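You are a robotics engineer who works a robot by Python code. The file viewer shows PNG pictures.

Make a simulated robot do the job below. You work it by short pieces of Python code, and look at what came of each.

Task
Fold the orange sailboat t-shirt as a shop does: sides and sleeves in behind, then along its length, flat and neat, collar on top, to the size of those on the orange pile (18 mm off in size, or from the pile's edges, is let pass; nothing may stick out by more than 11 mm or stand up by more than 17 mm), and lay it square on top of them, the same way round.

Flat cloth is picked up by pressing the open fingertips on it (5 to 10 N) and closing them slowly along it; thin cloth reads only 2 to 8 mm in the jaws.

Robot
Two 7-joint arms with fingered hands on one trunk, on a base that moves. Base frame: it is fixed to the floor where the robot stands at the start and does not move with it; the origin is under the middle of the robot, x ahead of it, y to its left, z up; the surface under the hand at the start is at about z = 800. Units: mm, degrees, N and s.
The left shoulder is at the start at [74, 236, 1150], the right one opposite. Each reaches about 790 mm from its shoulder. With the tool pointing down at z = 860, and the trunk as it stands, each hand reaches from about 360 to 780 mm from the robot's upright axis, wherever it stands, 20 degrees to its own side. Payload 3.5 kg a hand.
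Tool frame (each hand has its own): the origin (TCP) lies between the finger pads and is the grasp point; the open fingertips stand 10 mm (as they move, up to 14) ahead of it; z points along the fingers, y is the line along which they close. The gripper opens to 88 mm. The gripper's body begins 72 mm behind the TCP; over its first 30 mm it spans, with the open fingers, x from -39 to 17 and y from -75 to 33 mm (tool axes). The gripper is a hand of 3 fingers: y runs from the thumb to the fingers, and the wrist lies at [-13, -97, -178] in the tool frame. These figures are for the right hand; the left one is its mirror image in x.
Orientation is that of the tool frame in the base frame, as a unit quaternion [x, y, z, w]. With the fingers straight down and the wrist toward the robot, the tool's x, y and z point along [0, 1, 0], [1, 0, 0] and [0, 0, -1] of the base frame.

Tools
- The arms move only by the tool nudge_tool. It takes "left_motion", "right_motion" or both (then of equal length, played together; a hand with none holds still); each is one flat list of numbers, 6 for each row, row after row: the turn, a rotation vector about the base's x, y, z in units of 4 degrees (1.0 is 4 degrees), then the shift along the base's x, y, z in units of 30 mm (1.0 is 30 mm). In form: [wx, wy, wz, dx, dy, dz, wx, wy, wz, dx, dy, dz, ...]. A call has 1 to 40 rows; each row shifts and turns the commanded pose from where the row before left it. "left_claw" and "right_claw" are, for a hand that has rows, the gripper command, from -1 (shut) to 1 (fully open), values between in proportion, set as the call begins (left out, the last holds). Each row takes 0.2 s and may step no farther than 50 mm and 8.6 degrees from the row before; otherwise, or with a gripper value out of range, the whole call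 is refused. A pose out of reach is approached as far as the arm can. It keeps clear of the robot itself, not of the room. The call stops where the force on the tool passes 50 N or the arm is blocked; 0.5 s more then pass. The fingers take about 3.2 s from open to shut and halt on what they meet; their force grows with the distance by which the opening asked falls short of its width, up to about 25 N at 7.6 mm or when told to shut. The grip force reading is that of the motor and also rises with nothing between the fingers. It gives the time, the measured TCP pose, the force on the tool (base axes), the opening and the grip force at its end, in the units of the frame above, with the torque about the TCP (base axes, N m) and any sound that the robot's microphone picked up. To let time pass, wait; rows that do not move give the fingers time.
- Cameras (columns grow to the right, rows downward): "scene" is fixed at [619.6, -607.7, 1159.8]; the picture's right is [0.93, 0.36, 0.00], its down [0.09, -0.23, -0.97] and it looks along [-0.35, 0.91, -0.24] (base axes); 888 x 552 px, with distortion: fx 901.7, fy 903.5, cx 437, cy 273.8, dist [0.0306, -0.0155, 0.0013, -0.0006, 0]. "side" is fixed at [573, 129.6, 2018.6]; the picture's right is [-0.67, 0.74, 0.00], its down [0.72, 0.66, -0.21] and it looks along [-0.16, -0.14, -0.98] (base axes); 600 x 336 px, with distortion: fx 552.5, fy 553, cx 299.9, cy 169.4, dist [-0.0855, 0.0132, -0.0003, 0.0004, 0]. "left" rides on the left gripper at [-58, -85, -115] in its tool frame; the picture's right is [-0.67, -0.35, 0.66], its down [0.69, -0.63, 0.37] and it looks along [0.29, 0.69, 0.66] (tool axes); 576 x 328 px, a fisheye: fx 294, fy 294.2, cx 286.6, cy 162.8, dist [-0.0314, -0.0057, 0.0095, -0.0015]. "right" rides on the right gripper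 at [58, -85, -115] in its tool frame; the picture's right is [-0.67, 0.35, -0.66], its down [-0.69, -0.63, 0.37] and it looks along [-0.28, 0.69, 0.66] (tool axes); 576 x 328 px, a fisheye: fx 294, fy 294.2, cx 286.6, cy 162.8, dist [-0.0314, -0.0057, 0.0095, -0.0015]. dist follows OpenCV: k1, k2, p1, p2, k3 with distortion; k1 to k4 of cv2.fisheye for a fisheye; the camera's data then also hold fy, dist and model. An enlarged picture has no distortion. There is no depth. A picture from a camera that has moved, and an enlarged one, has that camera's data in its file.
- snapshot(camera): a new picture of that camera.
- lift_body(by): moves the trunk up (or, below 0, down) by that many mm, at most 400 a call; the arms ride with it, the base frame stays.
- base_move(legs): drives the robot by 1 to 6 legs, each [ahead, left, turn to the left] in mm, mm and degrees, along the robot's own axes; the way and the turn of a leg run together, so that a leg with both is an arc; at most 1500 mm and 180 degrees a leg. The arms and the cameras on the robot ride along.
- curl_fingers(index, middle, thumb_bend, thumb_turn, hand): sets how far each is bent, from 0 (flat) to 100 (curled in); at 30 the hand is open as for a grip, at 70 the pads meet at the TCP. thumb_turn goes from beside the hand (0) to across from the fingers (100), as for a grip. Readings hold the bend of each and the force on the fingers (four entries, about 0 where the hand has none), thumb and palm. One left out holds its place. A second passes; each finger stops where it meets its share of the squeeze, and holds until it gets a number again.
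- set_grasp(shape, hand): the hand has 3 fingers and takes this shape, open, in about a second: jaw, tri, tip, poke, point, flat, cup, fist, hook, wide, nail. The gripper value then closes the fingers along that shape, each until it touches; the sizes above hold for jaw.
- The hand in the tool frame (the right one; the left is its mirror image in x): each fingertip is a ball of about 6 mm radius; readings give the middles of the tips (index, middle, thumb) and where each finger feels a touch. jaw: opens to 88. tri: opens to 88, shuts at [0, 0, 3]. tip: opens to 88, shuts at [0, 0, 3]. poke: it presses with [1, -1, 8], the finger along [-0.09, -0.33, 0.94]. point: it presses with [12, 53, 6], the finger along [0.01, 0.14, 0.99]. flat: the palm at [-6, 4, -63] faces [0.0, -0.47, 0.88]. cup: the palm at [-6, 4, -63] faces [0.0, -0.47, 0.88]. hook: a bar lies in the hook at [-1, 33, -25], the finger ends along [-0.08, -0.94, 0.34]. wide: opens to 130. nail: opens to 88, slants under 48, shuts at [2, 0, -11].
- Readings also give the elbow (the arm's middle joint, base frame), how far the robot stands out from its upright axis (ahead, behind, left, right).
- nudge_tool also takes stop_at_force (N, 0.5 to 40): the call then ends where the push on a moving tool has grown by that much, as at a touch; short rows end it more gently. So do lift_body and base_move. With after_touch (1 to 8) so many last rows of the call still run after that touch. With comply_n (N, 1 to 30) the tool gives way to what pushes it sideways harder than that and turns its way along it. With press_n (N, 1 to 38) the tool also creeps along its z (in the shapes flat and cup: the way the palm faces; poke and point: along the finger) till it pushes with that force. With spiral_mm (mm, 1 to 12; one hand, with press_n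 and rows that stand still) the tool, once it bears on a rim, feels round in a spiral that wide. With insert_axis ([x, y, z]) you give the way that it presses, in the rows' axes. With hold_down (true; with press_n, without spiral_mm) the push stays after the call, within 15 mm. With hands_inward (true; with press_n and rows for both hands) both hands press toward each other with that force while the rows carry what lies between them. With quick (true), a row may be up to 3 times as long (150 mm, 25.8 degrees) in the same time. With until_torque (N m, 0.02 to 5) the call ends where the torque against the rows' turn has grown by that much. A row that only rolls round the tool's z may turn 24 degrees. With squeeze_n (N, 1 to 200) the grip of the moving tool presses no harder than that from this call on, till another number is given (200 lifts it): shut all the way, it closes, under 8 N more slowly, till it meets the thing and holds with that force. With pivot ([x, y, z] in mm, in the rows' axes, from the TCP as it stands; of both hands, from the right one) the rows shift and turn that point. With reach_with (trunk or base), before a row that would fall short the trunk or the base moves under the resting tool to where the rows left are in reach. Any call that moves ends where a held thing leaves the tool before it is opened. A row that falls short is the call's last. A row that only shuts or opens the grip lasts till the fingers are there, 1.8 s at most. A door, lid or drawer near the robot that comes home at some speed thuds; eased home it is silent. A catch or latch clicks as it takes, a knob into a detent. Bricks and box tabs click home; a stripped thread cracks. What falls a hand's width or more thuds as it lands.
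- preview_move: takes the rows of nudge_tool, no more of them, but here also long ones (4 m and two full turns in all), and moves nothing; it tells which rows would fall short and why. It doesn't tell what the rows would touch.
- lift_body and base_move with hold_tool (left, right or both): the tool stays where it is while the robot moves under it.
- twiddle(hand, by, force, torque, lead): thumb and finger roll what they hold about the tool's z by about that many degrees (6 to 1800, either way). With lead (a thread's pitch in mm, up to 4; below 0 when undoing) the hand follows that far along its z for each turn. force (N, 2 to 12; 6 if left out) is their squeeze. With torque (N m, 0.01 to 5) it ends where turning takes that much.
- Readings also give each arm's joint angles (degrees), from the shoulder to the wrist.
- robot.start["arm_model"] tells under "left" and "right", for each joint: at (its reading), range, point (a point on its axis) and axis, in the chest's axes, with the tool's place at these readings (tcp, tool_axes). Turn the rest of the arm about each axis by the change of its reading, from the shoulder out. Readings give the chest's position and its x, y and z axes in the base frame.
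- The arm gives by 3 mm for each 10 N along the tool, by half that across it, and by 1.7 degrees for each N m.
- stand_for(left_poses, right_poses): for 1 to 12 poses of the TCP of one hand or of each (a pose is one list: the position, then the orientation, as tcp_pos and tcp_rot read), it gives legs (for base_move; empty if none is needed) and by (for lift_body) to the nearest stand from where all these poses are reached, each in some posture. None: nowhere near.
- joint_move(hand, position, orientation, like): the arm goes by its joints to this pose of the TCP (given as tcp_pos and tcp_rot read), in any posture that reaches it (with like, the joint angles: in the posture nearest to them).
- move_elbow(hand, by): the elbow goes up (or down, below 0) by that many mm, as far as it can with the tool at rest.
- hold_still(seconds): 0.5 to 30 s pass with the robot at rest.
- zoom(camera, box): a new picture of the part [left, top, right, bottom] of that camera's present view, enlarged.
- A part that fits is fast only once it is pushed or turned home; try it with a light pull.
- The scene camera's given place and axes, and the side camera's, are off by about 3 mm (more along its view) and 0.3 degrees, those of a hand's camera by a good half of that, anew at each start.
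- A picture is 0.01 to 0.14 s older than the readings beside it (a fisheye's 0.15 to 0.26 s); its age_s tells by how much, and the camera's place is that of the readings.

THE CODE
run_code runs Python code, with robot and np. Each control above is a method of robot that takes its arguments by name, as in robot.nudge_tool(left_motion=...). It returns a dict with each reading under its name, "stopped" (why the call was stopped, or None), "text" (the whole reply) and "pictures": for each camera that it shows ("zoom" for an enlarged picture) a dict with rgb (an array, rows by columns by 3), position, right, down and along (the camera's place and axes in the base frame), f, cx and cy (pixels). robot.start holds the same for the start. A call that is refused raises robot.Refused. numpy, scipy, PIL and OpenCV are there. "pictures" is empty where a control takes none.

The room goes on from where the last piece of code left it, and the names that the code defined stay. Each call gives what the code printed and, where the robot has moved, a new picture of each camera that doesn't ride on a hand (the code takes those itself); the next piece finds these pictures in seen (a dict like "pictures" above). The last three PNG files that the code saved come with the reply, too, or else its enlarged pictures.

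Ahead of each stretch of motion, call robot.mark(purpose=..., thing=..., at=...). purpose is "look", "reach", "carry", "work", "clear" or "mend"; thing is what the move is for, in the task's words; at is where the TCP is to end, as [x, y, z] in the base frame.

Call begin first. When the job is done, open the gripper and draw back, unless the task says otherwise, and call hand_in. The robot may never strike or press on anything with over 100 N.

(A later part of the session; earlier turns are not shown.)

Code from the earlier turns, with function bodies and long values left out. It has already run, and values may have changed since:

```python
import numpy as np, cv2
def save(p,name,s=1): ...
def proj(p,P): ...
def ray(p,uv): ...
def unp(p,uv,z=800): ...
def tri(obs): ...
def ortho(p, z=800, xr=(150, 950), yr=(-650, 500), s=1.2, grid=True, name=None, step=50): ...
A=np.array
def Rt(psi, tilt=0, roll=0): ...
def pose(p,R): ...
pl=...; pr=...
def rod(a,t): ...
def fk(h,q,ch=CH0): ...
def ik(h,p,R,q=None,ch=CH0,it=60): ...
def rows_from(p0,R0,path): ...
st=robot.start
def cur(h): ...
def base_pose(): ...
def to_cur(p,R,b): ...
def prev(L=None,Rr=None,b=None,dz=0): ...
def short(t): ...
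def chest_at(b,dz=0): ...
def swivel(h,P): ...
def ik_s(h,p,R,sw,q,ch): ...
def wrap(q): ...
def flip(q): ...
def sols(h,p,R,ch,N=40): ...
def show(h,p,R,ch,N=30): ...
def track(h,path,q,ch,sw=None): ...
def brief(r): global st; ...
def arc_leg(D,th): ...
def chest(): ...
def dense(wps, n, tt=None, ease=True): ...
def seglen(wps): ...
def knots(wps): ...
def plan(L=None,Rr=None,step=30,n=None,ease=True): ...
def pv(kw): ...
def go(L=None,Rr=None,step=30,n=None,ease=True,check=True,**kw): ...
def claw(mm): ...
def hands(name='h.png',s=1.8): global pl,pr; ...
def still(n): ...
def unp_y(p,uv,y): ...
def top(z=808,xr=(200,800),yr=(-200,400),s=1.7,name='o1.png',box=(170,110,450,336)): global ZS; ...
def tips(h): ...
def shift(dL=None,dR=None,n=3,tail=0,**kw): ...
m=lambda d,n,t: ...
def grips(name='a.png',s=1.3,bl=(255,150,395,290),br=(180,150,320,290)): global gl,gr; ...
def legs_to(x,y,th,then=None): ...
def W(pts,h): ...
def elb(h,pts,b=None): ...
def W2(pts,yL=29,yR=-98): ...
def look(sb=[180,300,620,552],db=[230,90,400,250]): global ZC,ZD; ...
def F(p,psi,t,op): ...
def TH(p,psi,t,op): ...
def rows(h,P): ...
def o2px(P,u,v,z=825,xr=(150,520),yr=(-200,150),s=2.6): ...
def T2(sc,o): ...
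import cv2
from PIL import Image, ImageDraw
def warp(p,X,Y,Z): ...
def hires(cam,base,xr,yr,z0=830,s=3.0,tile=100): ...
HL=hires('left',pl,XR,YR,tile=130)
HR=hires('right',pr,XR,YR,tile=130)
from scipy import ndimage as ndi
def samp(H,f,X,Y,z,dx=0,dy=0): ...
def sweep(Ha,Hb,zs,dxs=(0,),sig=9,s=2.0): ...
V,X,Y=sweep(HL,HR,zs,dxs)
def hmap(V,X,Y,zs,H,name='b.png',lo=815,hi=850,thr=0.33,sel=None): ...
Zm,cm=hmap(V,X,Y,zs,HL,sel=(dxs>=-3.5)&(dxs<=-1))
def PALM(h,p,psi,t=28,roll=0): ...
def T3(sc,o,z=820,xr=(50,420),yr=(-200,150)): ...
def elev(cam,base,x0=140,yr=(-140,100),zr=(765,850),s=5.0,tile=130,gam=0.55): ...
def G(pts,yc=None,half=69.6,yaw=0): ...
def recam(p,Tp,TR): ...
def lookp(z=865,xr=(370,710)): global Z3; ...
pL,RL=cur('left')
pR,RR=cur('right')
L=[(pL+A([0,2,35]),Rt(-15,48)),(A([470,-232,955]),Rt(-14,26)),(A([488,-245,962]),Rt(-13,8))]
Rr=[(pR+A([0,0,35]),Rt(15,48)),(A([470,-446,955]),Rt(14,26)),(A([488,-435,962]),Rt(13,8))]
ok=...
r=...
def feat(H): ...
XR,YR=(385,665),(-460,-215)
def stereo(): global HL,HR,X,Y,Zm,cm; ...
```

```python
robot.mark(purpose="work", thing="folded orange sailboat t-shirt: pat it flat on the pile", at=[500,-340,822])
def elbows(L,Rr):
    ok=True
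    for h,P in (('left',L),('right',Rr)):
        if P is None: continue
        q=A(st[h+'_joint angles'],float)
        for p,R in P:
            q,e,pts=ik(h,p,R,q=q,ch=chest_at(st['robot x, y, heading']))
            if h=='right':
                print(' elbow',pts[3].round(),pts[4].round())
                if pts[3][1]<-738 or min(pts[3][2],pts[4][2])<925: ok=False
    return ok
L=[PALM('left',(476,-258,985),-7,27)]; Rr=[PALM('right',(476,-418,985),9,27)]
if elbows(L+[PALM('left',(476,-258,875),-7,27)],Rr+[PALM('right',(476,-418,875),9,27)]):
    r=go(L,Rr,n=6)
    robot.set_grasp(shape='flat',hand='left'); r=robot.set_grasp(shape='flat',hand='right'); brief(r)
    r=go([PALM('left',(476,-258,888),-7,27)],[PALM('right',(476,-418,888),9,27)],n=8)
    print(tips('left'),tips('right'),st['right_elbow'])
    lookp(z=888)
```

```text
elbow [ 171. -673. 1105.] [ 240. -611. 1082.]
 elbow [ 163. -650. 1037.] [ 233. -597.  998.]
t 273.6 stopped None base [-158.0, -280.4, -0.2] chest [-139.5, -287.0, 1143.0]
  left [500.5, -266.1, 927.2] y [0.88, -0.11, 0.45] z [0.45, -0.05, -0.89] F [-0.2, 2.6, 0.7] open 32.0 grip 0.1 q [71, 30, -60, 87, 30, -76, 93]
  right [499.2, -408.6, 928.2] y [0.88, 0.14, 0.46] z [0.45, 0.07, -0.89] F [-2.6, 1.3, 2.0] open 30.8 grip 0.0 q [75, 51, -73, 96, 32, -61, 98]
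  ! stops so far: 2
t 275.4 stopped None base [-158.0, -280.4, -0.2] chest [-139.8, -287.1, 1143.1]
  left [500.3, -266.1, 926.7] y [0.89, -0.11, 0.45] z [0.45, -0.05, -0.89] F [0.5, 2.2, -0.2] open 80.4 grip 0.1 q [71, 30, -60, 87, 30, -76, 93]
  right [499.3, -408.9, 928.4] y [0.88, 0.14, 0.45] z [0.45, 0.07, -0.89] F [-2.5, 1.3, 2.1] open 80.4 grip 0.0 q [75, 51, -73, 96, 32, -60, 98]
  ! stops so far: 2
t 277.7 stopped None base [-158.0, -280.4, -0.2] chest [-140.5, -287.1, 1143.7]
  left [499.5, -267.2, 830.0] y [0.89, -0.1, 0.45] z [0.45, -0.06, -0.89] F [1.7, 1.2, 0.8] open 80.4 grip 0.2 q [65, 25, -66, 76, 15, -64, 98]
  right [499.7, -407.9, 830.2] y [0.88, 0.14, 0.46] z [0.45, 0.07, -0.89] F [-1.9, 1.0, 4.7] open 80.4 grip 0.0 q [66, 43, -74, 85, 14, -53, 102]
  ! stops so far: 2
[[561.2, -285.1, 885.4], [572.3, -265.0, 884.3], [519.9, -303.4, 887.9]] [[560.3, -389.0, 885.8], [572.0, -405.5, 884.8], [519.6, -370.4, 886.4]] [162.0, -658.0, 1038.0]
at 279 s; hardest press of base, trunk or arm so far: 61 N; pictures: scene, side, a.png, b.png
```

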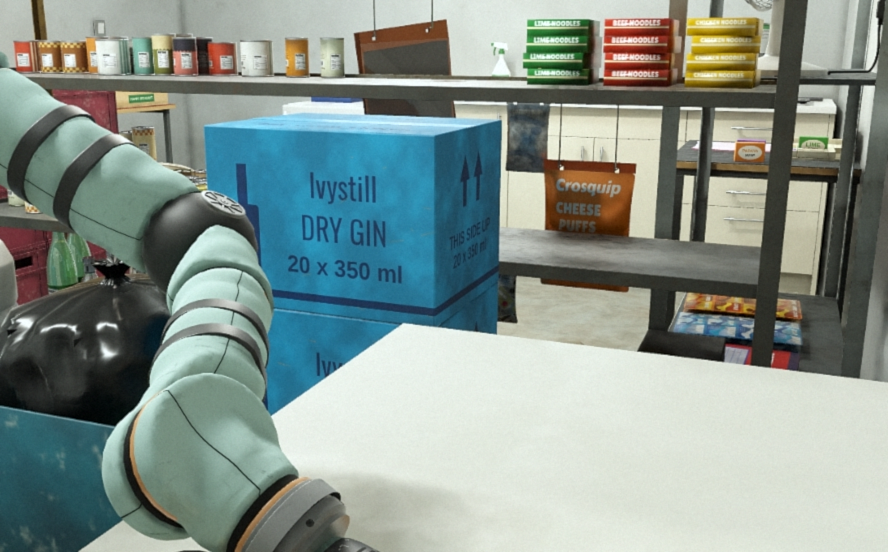

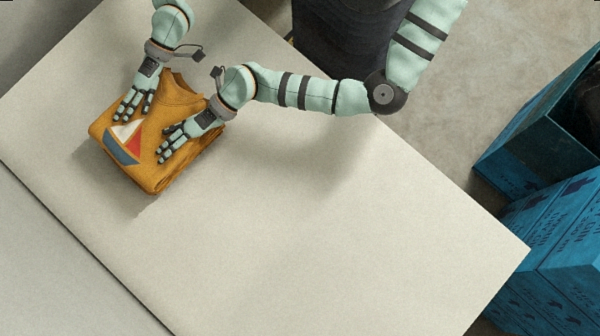

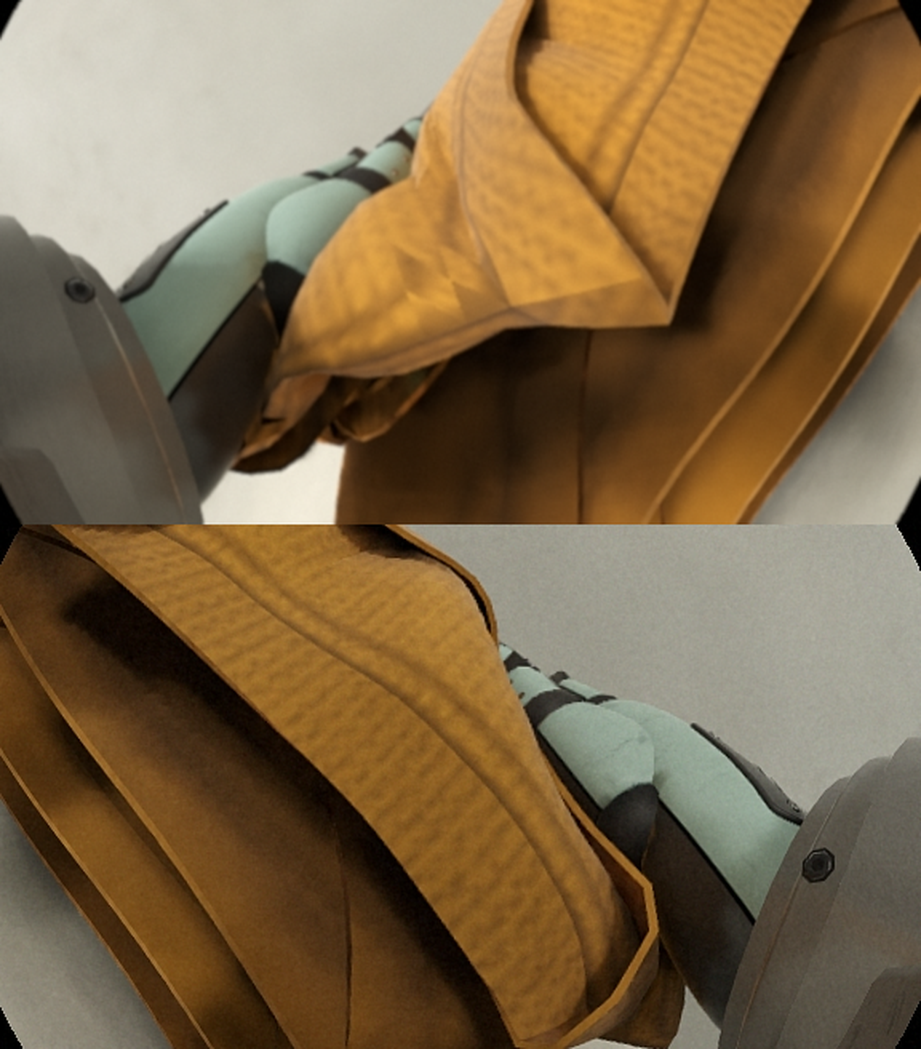

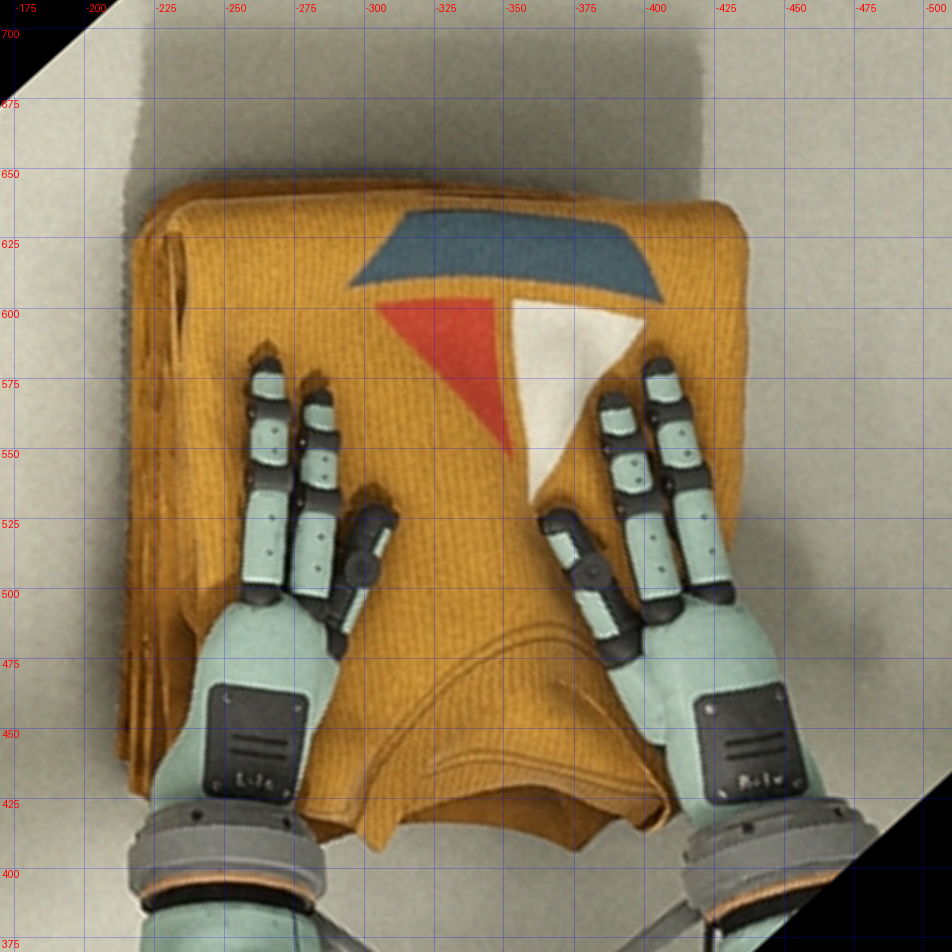

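```python
r=robot.nudge_tool(left_motion=m([-4,3,-2],4,7),right_motion=m([-5,-3,-2],4,7),press_n=15); brief(r)
print(tips('left'),tips('right'))
for h in ('left','right'):
    p,R=cur(h); print(h,(p+R.apply([0,4,-63])).round(1))
lookp(z=885)
```

```text
t 283.6 stopped None base [-158.1, -280.4, -0.2] chest [-143.0, -286.9, 1143.8]
  left [495.5, -265.9, 819.8] y [0.89, -0.1, 0.45] z [0.45, -0.06, -0.89] F [4.5, 0.7, 14.2] open 80.4 grip 0.1 q [63, 25, -66, 75, 14, -63, 99]
  right [494.9, -410.3, 820.2] y [0.88, 0.13, 0.46] z [0.45, 0.07, -0.89] F [2.1, 1.4, 14.0] open 80.4 grip 0.0 q [64, 43, -74, 85, 12, -52, 103]
  ! stops so far: 2
[[556.3, -283.4, 877.9], [568.3, -264.8, 881.4], [516.2, -301.7, 877.8]] [[555.6, -391.7, 875.9], [567.2, -408.2, 874.8], [514.0, -373.5, 876.6]]
left [ 470.9 -262.3  877.8]
right [ 469.9 -414.4  878. ]
at 285 s; hardest press of base, trunk or arm so far: 61 N; pictures: scene, side, a.png, b.png
```

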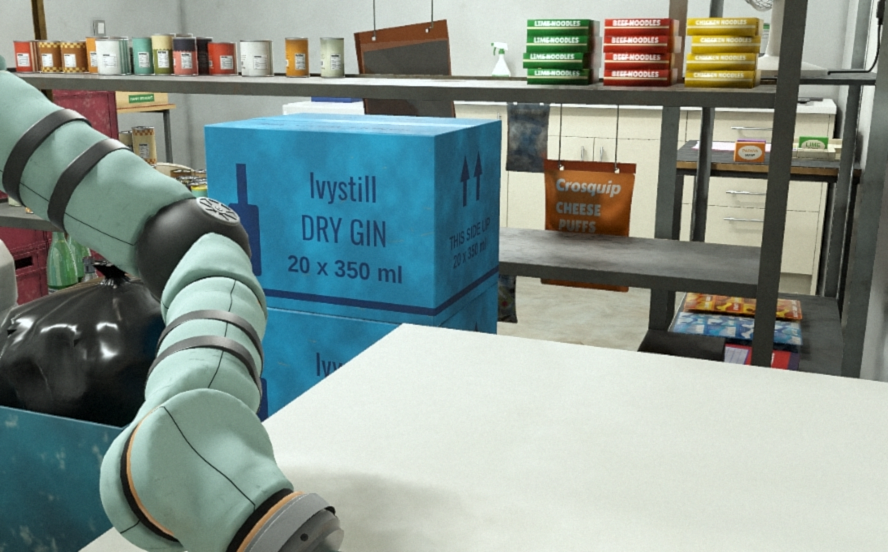

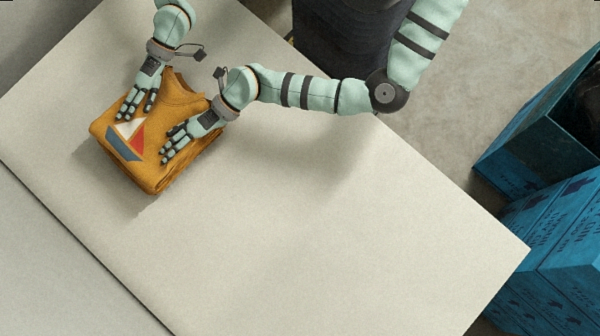

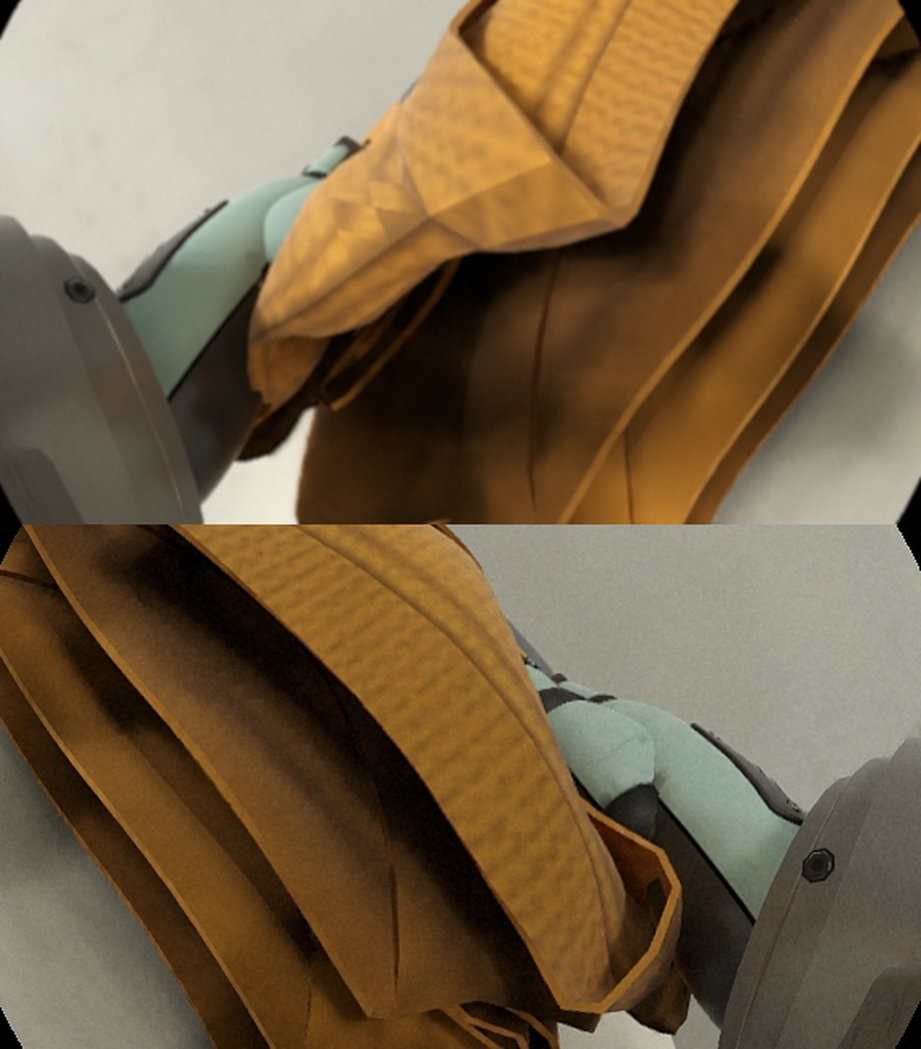

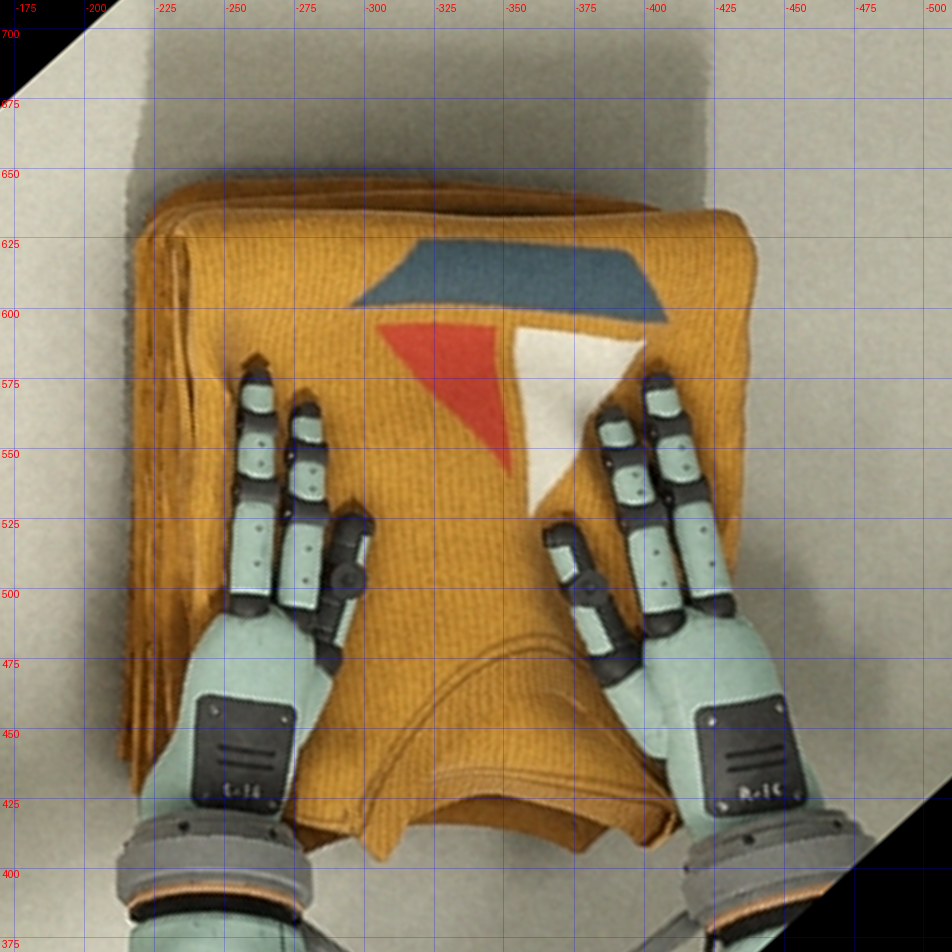

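```python
pL,RL=cur('left'); pR,RR=cur('right')
L=[(pL+A([0,0,22]),RL),PALM('left',(505,-256,925),-7,26),PALM('left',(552,-252,918),-5,25)]
Rr=[(pR+A([0,0,22]),RR),PALM('right',(505,-420,925),9,26),PALM('right',(552,-420,918),6,25)]
if elbows(L,Rr):
    r=go(L,Rr,n=9); print(tips('left'),tips('right'))
    lookp(z=885)
```

```text
elbow [ 159. -662. 1043.] [ 229. -605. 1009.]
 elbow [ 176. -647. 1067.] [ 252. -596. 1036.]
 elbow [ 195. -605. 1068.] [ 277. -567. 1037.]
t 289.3 stopped None base [-158.0, -280.4, -0.2] chest [-139.6, -287.1, 1143.8]
  left [574.1, -258.3, 852.9] y [0.9, -0.09, 0.43] z [0.43, -0.04, -0.9] F [0.6, 2.5, -0.6] open 0.0 grip 0.0 q [74, 19, -66, 53, 22, -50, 88]
  right [574.2, -412.2, 852.8] y [0.9, 0.1, 0.42] z [0.42, 0.05, -0.91] F [-1.1, 0.1, -0.2] open 80.4 grip 0.1 q [75, 36, -76, 63, 26, -42, 91]
  ! stops so far: 2
[[636.8, -273.9, 907.2], [647.5, -256.4, 906.4], [596.8, -294.6, 909.8]] [[635.7, -395.8, 905.1], [649.7, -412.5, 905.3], [596.8, -375.8, 908.1]]
at 289 s; hardest press of base, trunk or arm so far: 61 N; pictures: scene, side, a.png, b.png
```

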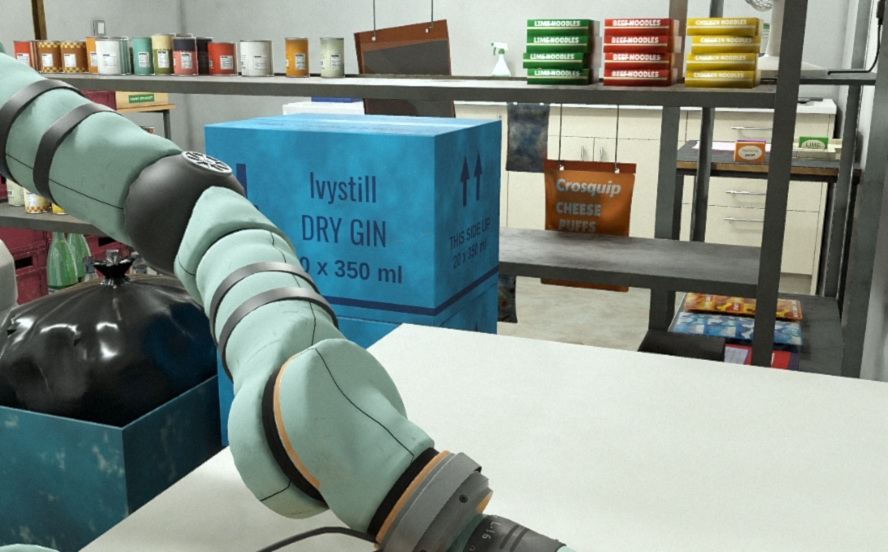

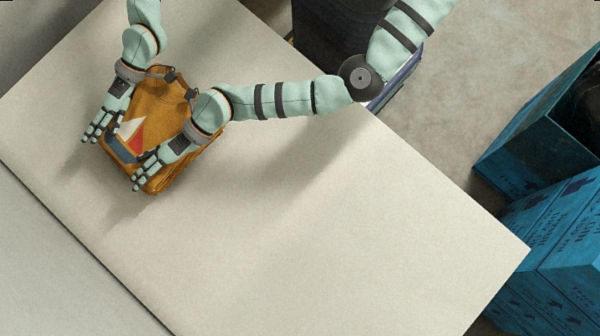

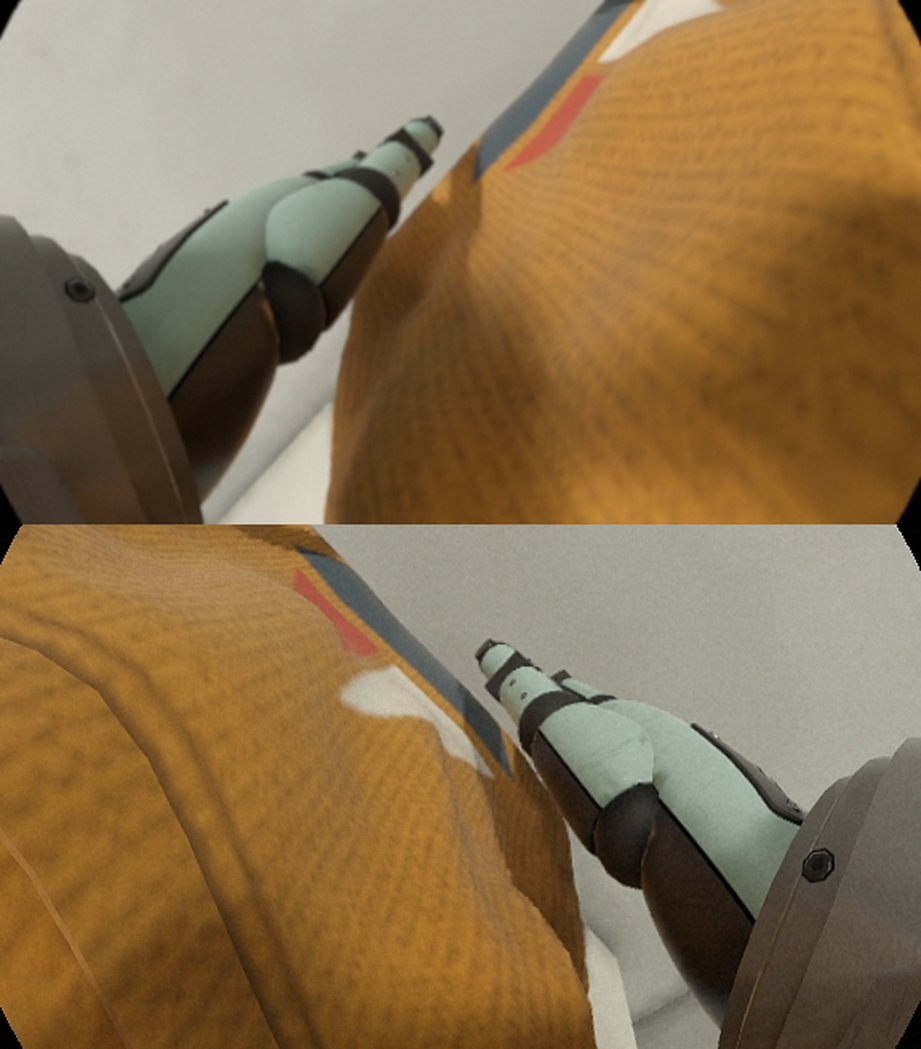

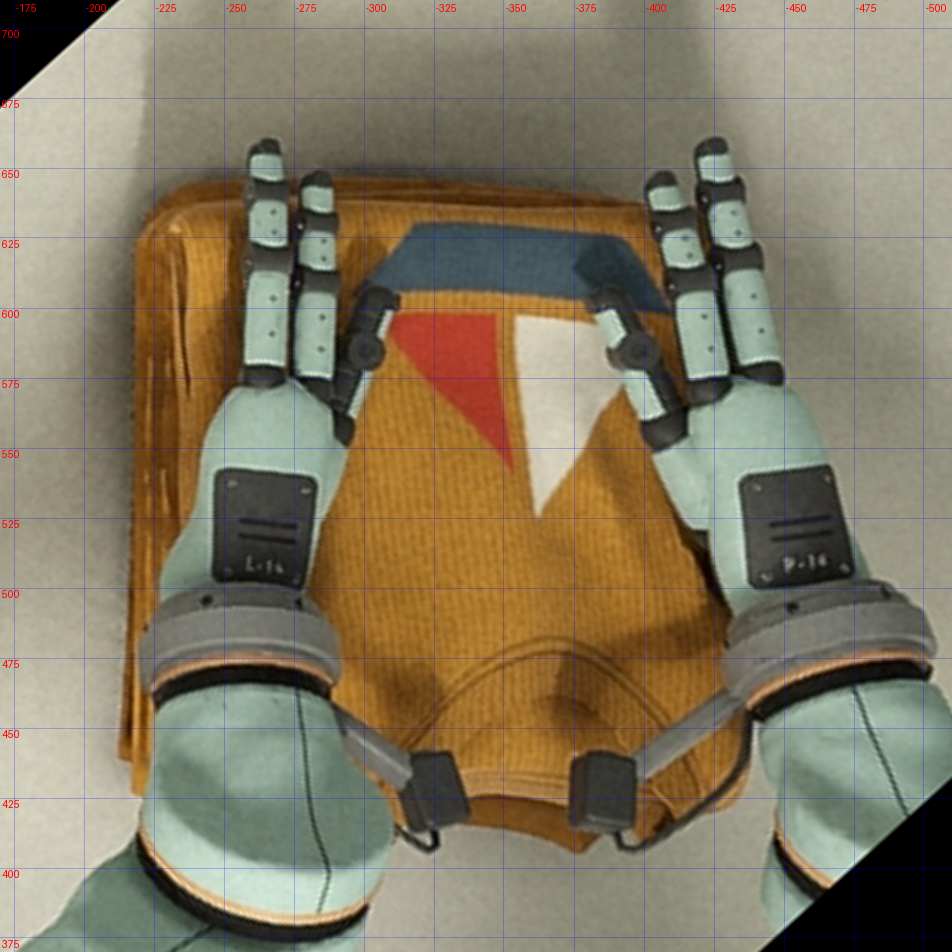

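```python
def FT(h,p,psi,t):
    R=Rt(psi,t); ft=A(st[h+'_fingertips'])[:2].mean(0); return (A(p,float)-R.apply(ft),R)
L=[FT('left',(628,-260,904),-4,20),FT('left',(624,-258,886),-4,19)]
Rr=[FT('right',(628,-411,904),5,20),FT('right',(624,-413,886),5,19)]
if elbows(L,Rr):
    r=go(L,Rr,n=6)
    r=robot.nudge_tool(left_motion=m([5,0,-1],3,5),right_motion=m([5,0,-1],3,5),press_n=9); brief(r)
    print(tips('left'),tips('right'))
    lookp(z=880)
```

```text
elbow [ 193. -618. 1077.] [ 274. -576. 1047.]
 elbow [ 191. -617. 1070.] [ 271. -576. 1037.]
t 290.8 stopped None base [-158.0, -280.4, -0.2] chest [-139.4, -287.1, 1143.5]
  left [550.3, -253.2, 841.0] y [0.94, -0.07, 0.33] z [0.33, -0.02, -0.95] F [0.8, 1.4, 2.3] open 0.0 grip 0.0 q [73, 21, -65, 59, 31, -58, 85]
  right [550.4, -420.3, 841.6] y [0.94, 0.08, 0.32] z [0.32, 0.03, -0.95] F [-1.9, 0.7, 2.3] open 80.4 grip 0.1 q [76, 38, -79, 69, 36, -47, 89]
  ! stops so far: 2
t 293.0 stopped None base [-158.0, -280.4, -0.2] chest [-140.7, -287.1, 1143.6]
  left [553.1, -252.7, 827.9] y [0.94, -0.07, 0.33] z [0.33, -0.02, -0.94] F [-0.7, 2.4, 2.4] open 0.0 grip 0.1 q [72, 20, -65, 55, 29, -54, 85]
  right [553.2, -420.7, 829.1] y [0.94, 0.08, 0.33] z [0.33, 0.03, -0.95] F [-1.8, -0.1, 4.1] open 0.0 grip 0.0 q [75, 37, -79, 66, 34, -45, 89]
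  ! stops so far: 2
[[621.6, -267.1, 875.1], [631.7, -249.2, 873.3], [582.7, -288.8, 881.8]] [[622.2, -405.3, 877.3], [633.8, -422.6, 873.4], [582.4, -384.1, 881.9]]
at 294 s; hardest press of base, trunk or arm so far: 61 N; pictures: scene, side, a.png, b.png
```

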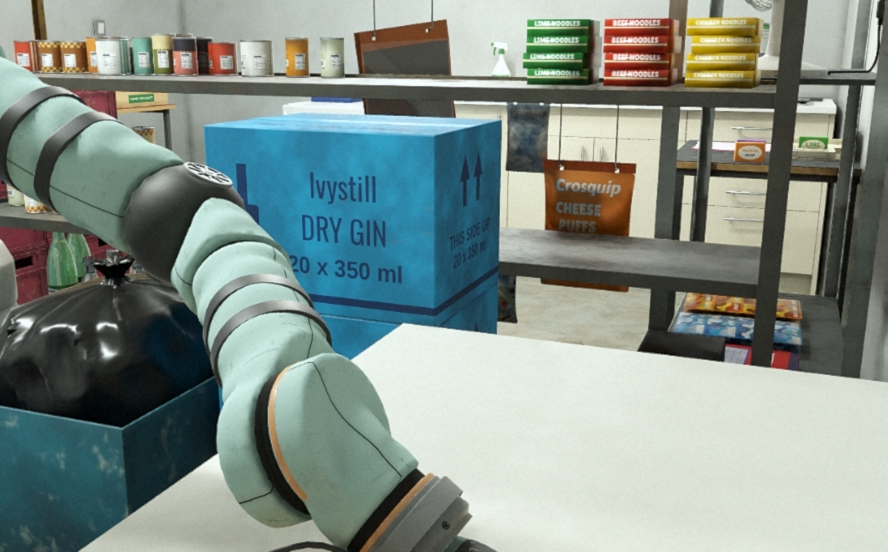

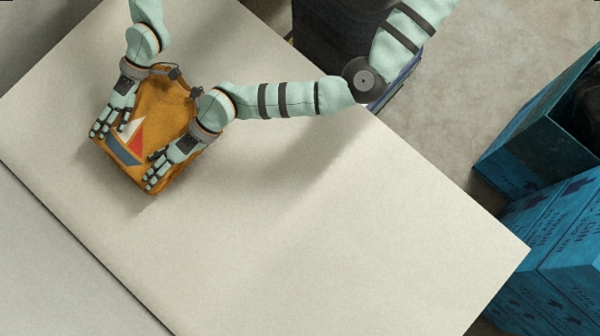

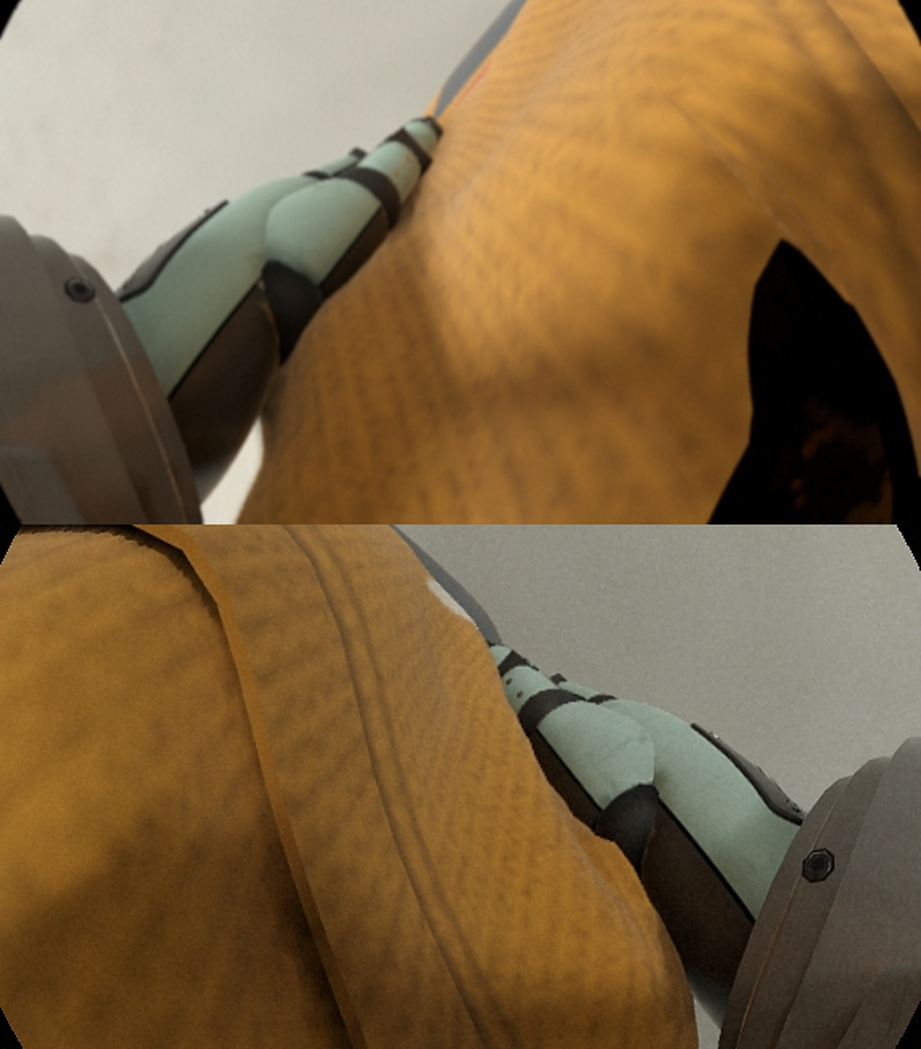

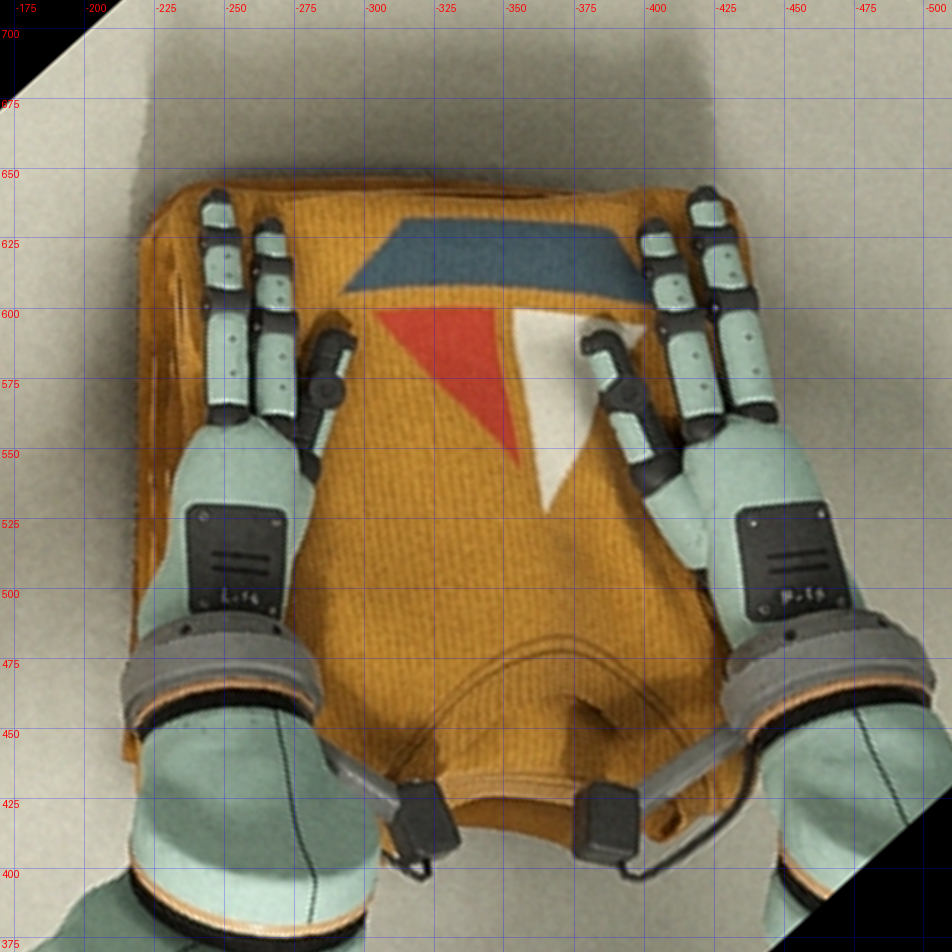

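```python
rw=[]
for i in range(3): rw+=[0,0.2,0,0.02,0,0.02]
rw+=still(5)
r=robot.nudge_tool(left_motion=rw,right_motion=rw,press_n=9); brief(r)
print(tips('left'),tips('right'))
Z4=robot.zoom(camera='side',box=[70,45,240,225])['pictures']['zoom']; ortho(Z4,z=875,xr=(370,710),yr=(-510,-170),s=2.8,name='c.png',step=25)
pL,RL=cur('left'); pR,RR=cur('right')
L=[(pL+A([0,0,25]),RL),(A([505,-245,925]),Rt(-10,14))]
Rr=[(pR+A([0,0,25]),RR),(A([505,-425,925]),Rt(12,14))]
if elbows(L,Rr):
    r=go(L,Rr,n=7); lookp(z=882)
```

```text
t 296.2 stopped None base [-158.0, -280.4, -0.2] chest [-143.3, -286.8, 1143.7]
  left [552.7, -252.8, 826.7] y [0.95, -0.06, 0.3] z [0.3, -0.02, -0.95] F [-0.1, 1.5, 9.2] open 0.0 grip 0.0 q [73, 19, -65, 52, 32, -54, 82]
  right [553.5, -420.4, 827.7] y [0.95, 0.08, 0.31] z [0.31, 0.03, -0.95] F [-1.6, -0.1, 9.3] open 0.0 grip 0.0 q [76, 36, -80, 63, 37, -44, 86]
  ! stops so far: 2
[[623.2, -268.1, 872.3], [632.7, -249.1, 869.5], [583.3, -288.9, 878.8]] [[623.6, -405.1, 874.5], [633.7, -422.2, 871.4], [585.1, -383.4, 879.4]]
 elbow [ 194. -616. 1080.] [ 276. -576. 1050.]
 elbow [ 178. -667. 1137.] [ 256. -615. 1116.]
t 299.4 stopped None base [-158.0, -280.4, -0.2] chest [-139.9, -287.1, 1143.8]
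  left [505.3, -244.5, 921.6] y [0.96, -0.17, 0.23] z [0.22, -0.04, -0.97] F [0.6, 1.8, -0.1] open 0.0 grip 0.0 q [75, 33, -60, 80, 52, -73, 78]
  right [504.5, -425.1, 919.6] y [0.95, 0.21, 0.22] z [0.21, 0.04, -0.98] F [-0.3, 3.1, 1.2] open 0.0 grip 0.1 q [84, 52, -80, 87, 58, -53, 77]
  ! stops so far: 2
at 299 s; hardest press of base, trunk or arm so far: 61 N; pictures: scene, side, c.png, a.png, b.png
```

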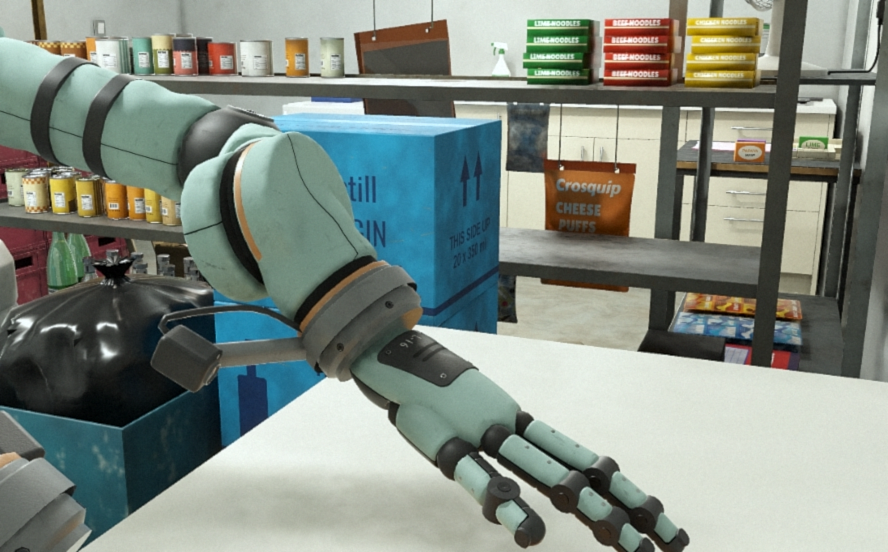

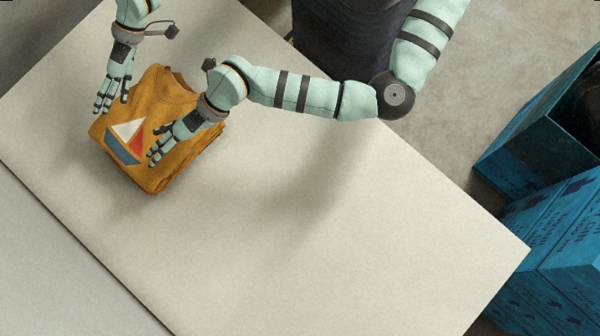

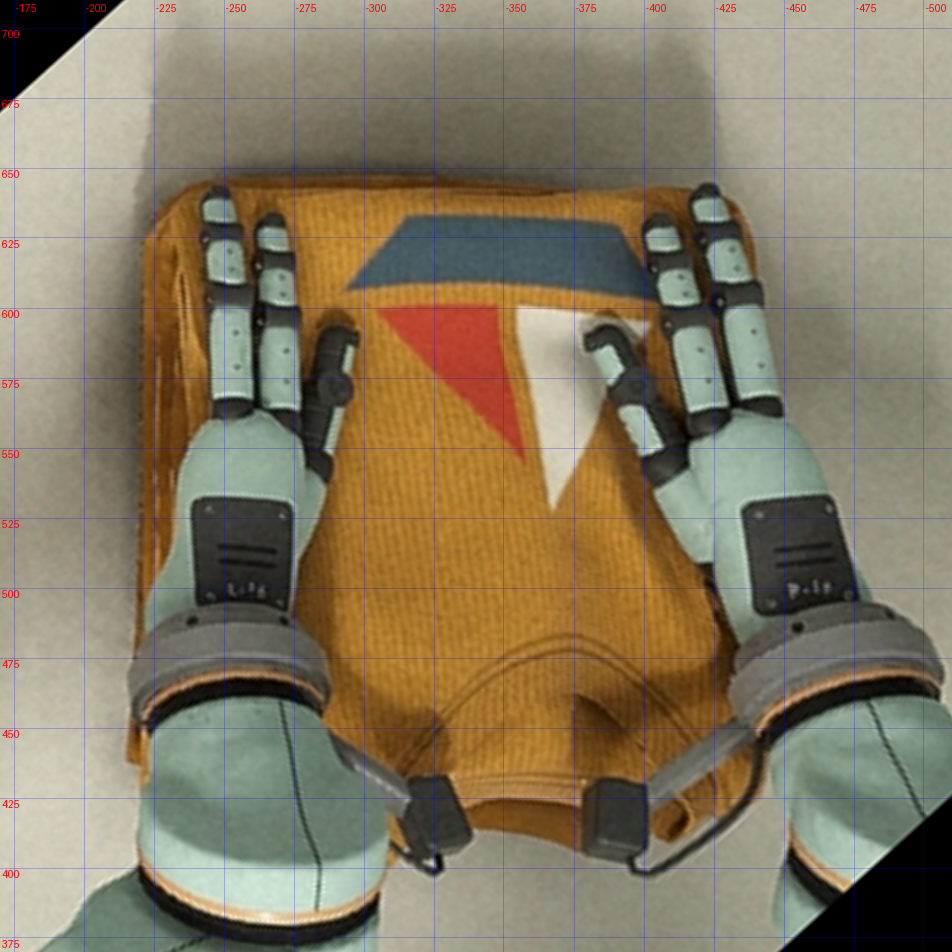

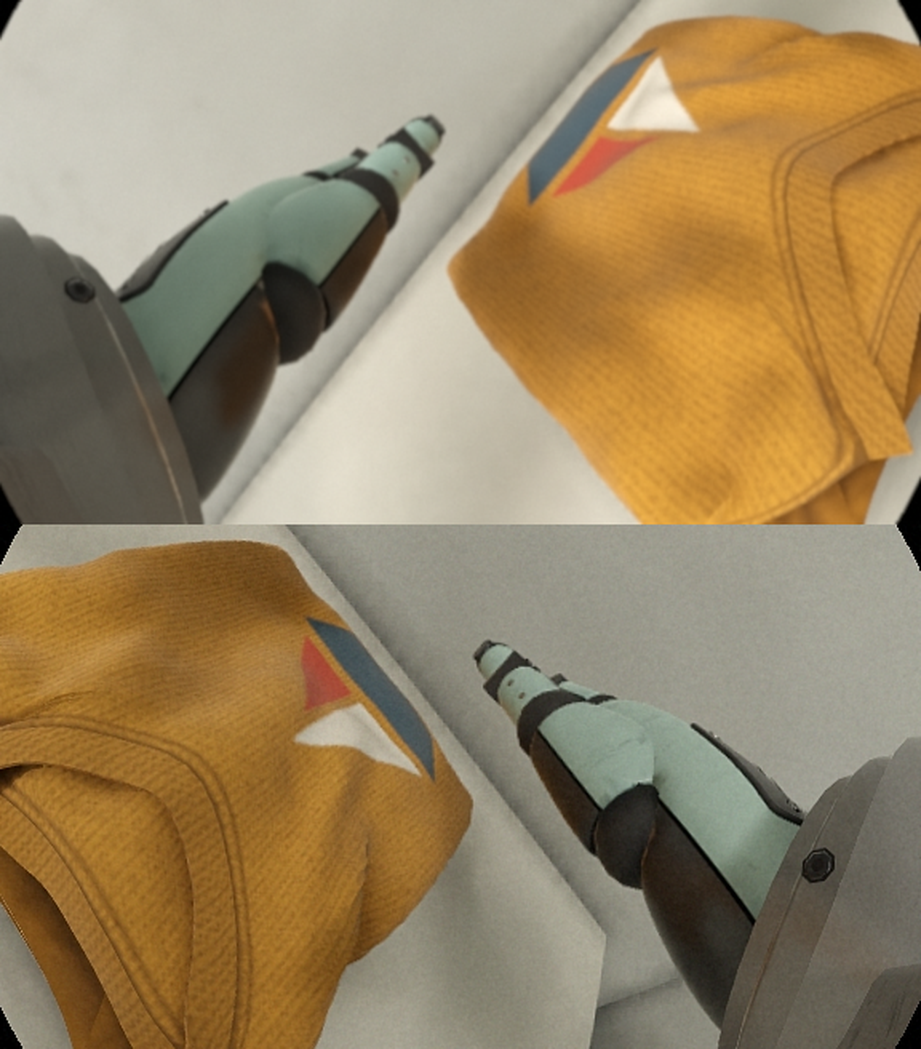

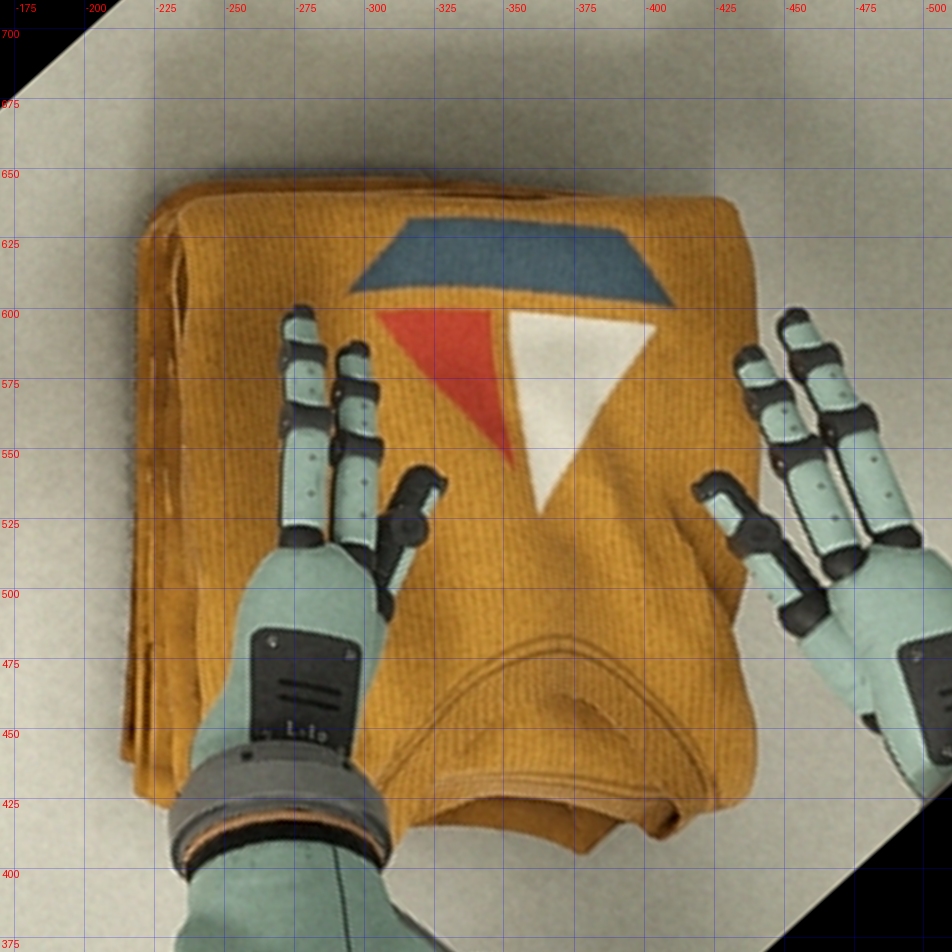

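```python
stereo()
```

```text
430 -2.0 0.26 0.17
490 -2.5 0.27 0.16
555 -4.0 0.39 0.12
[875. 884. 890. 893. 897. 900.]
at 299 s; hardest press of base, trunk or arm so far: 61 N; pictures: a.png, b.png
```

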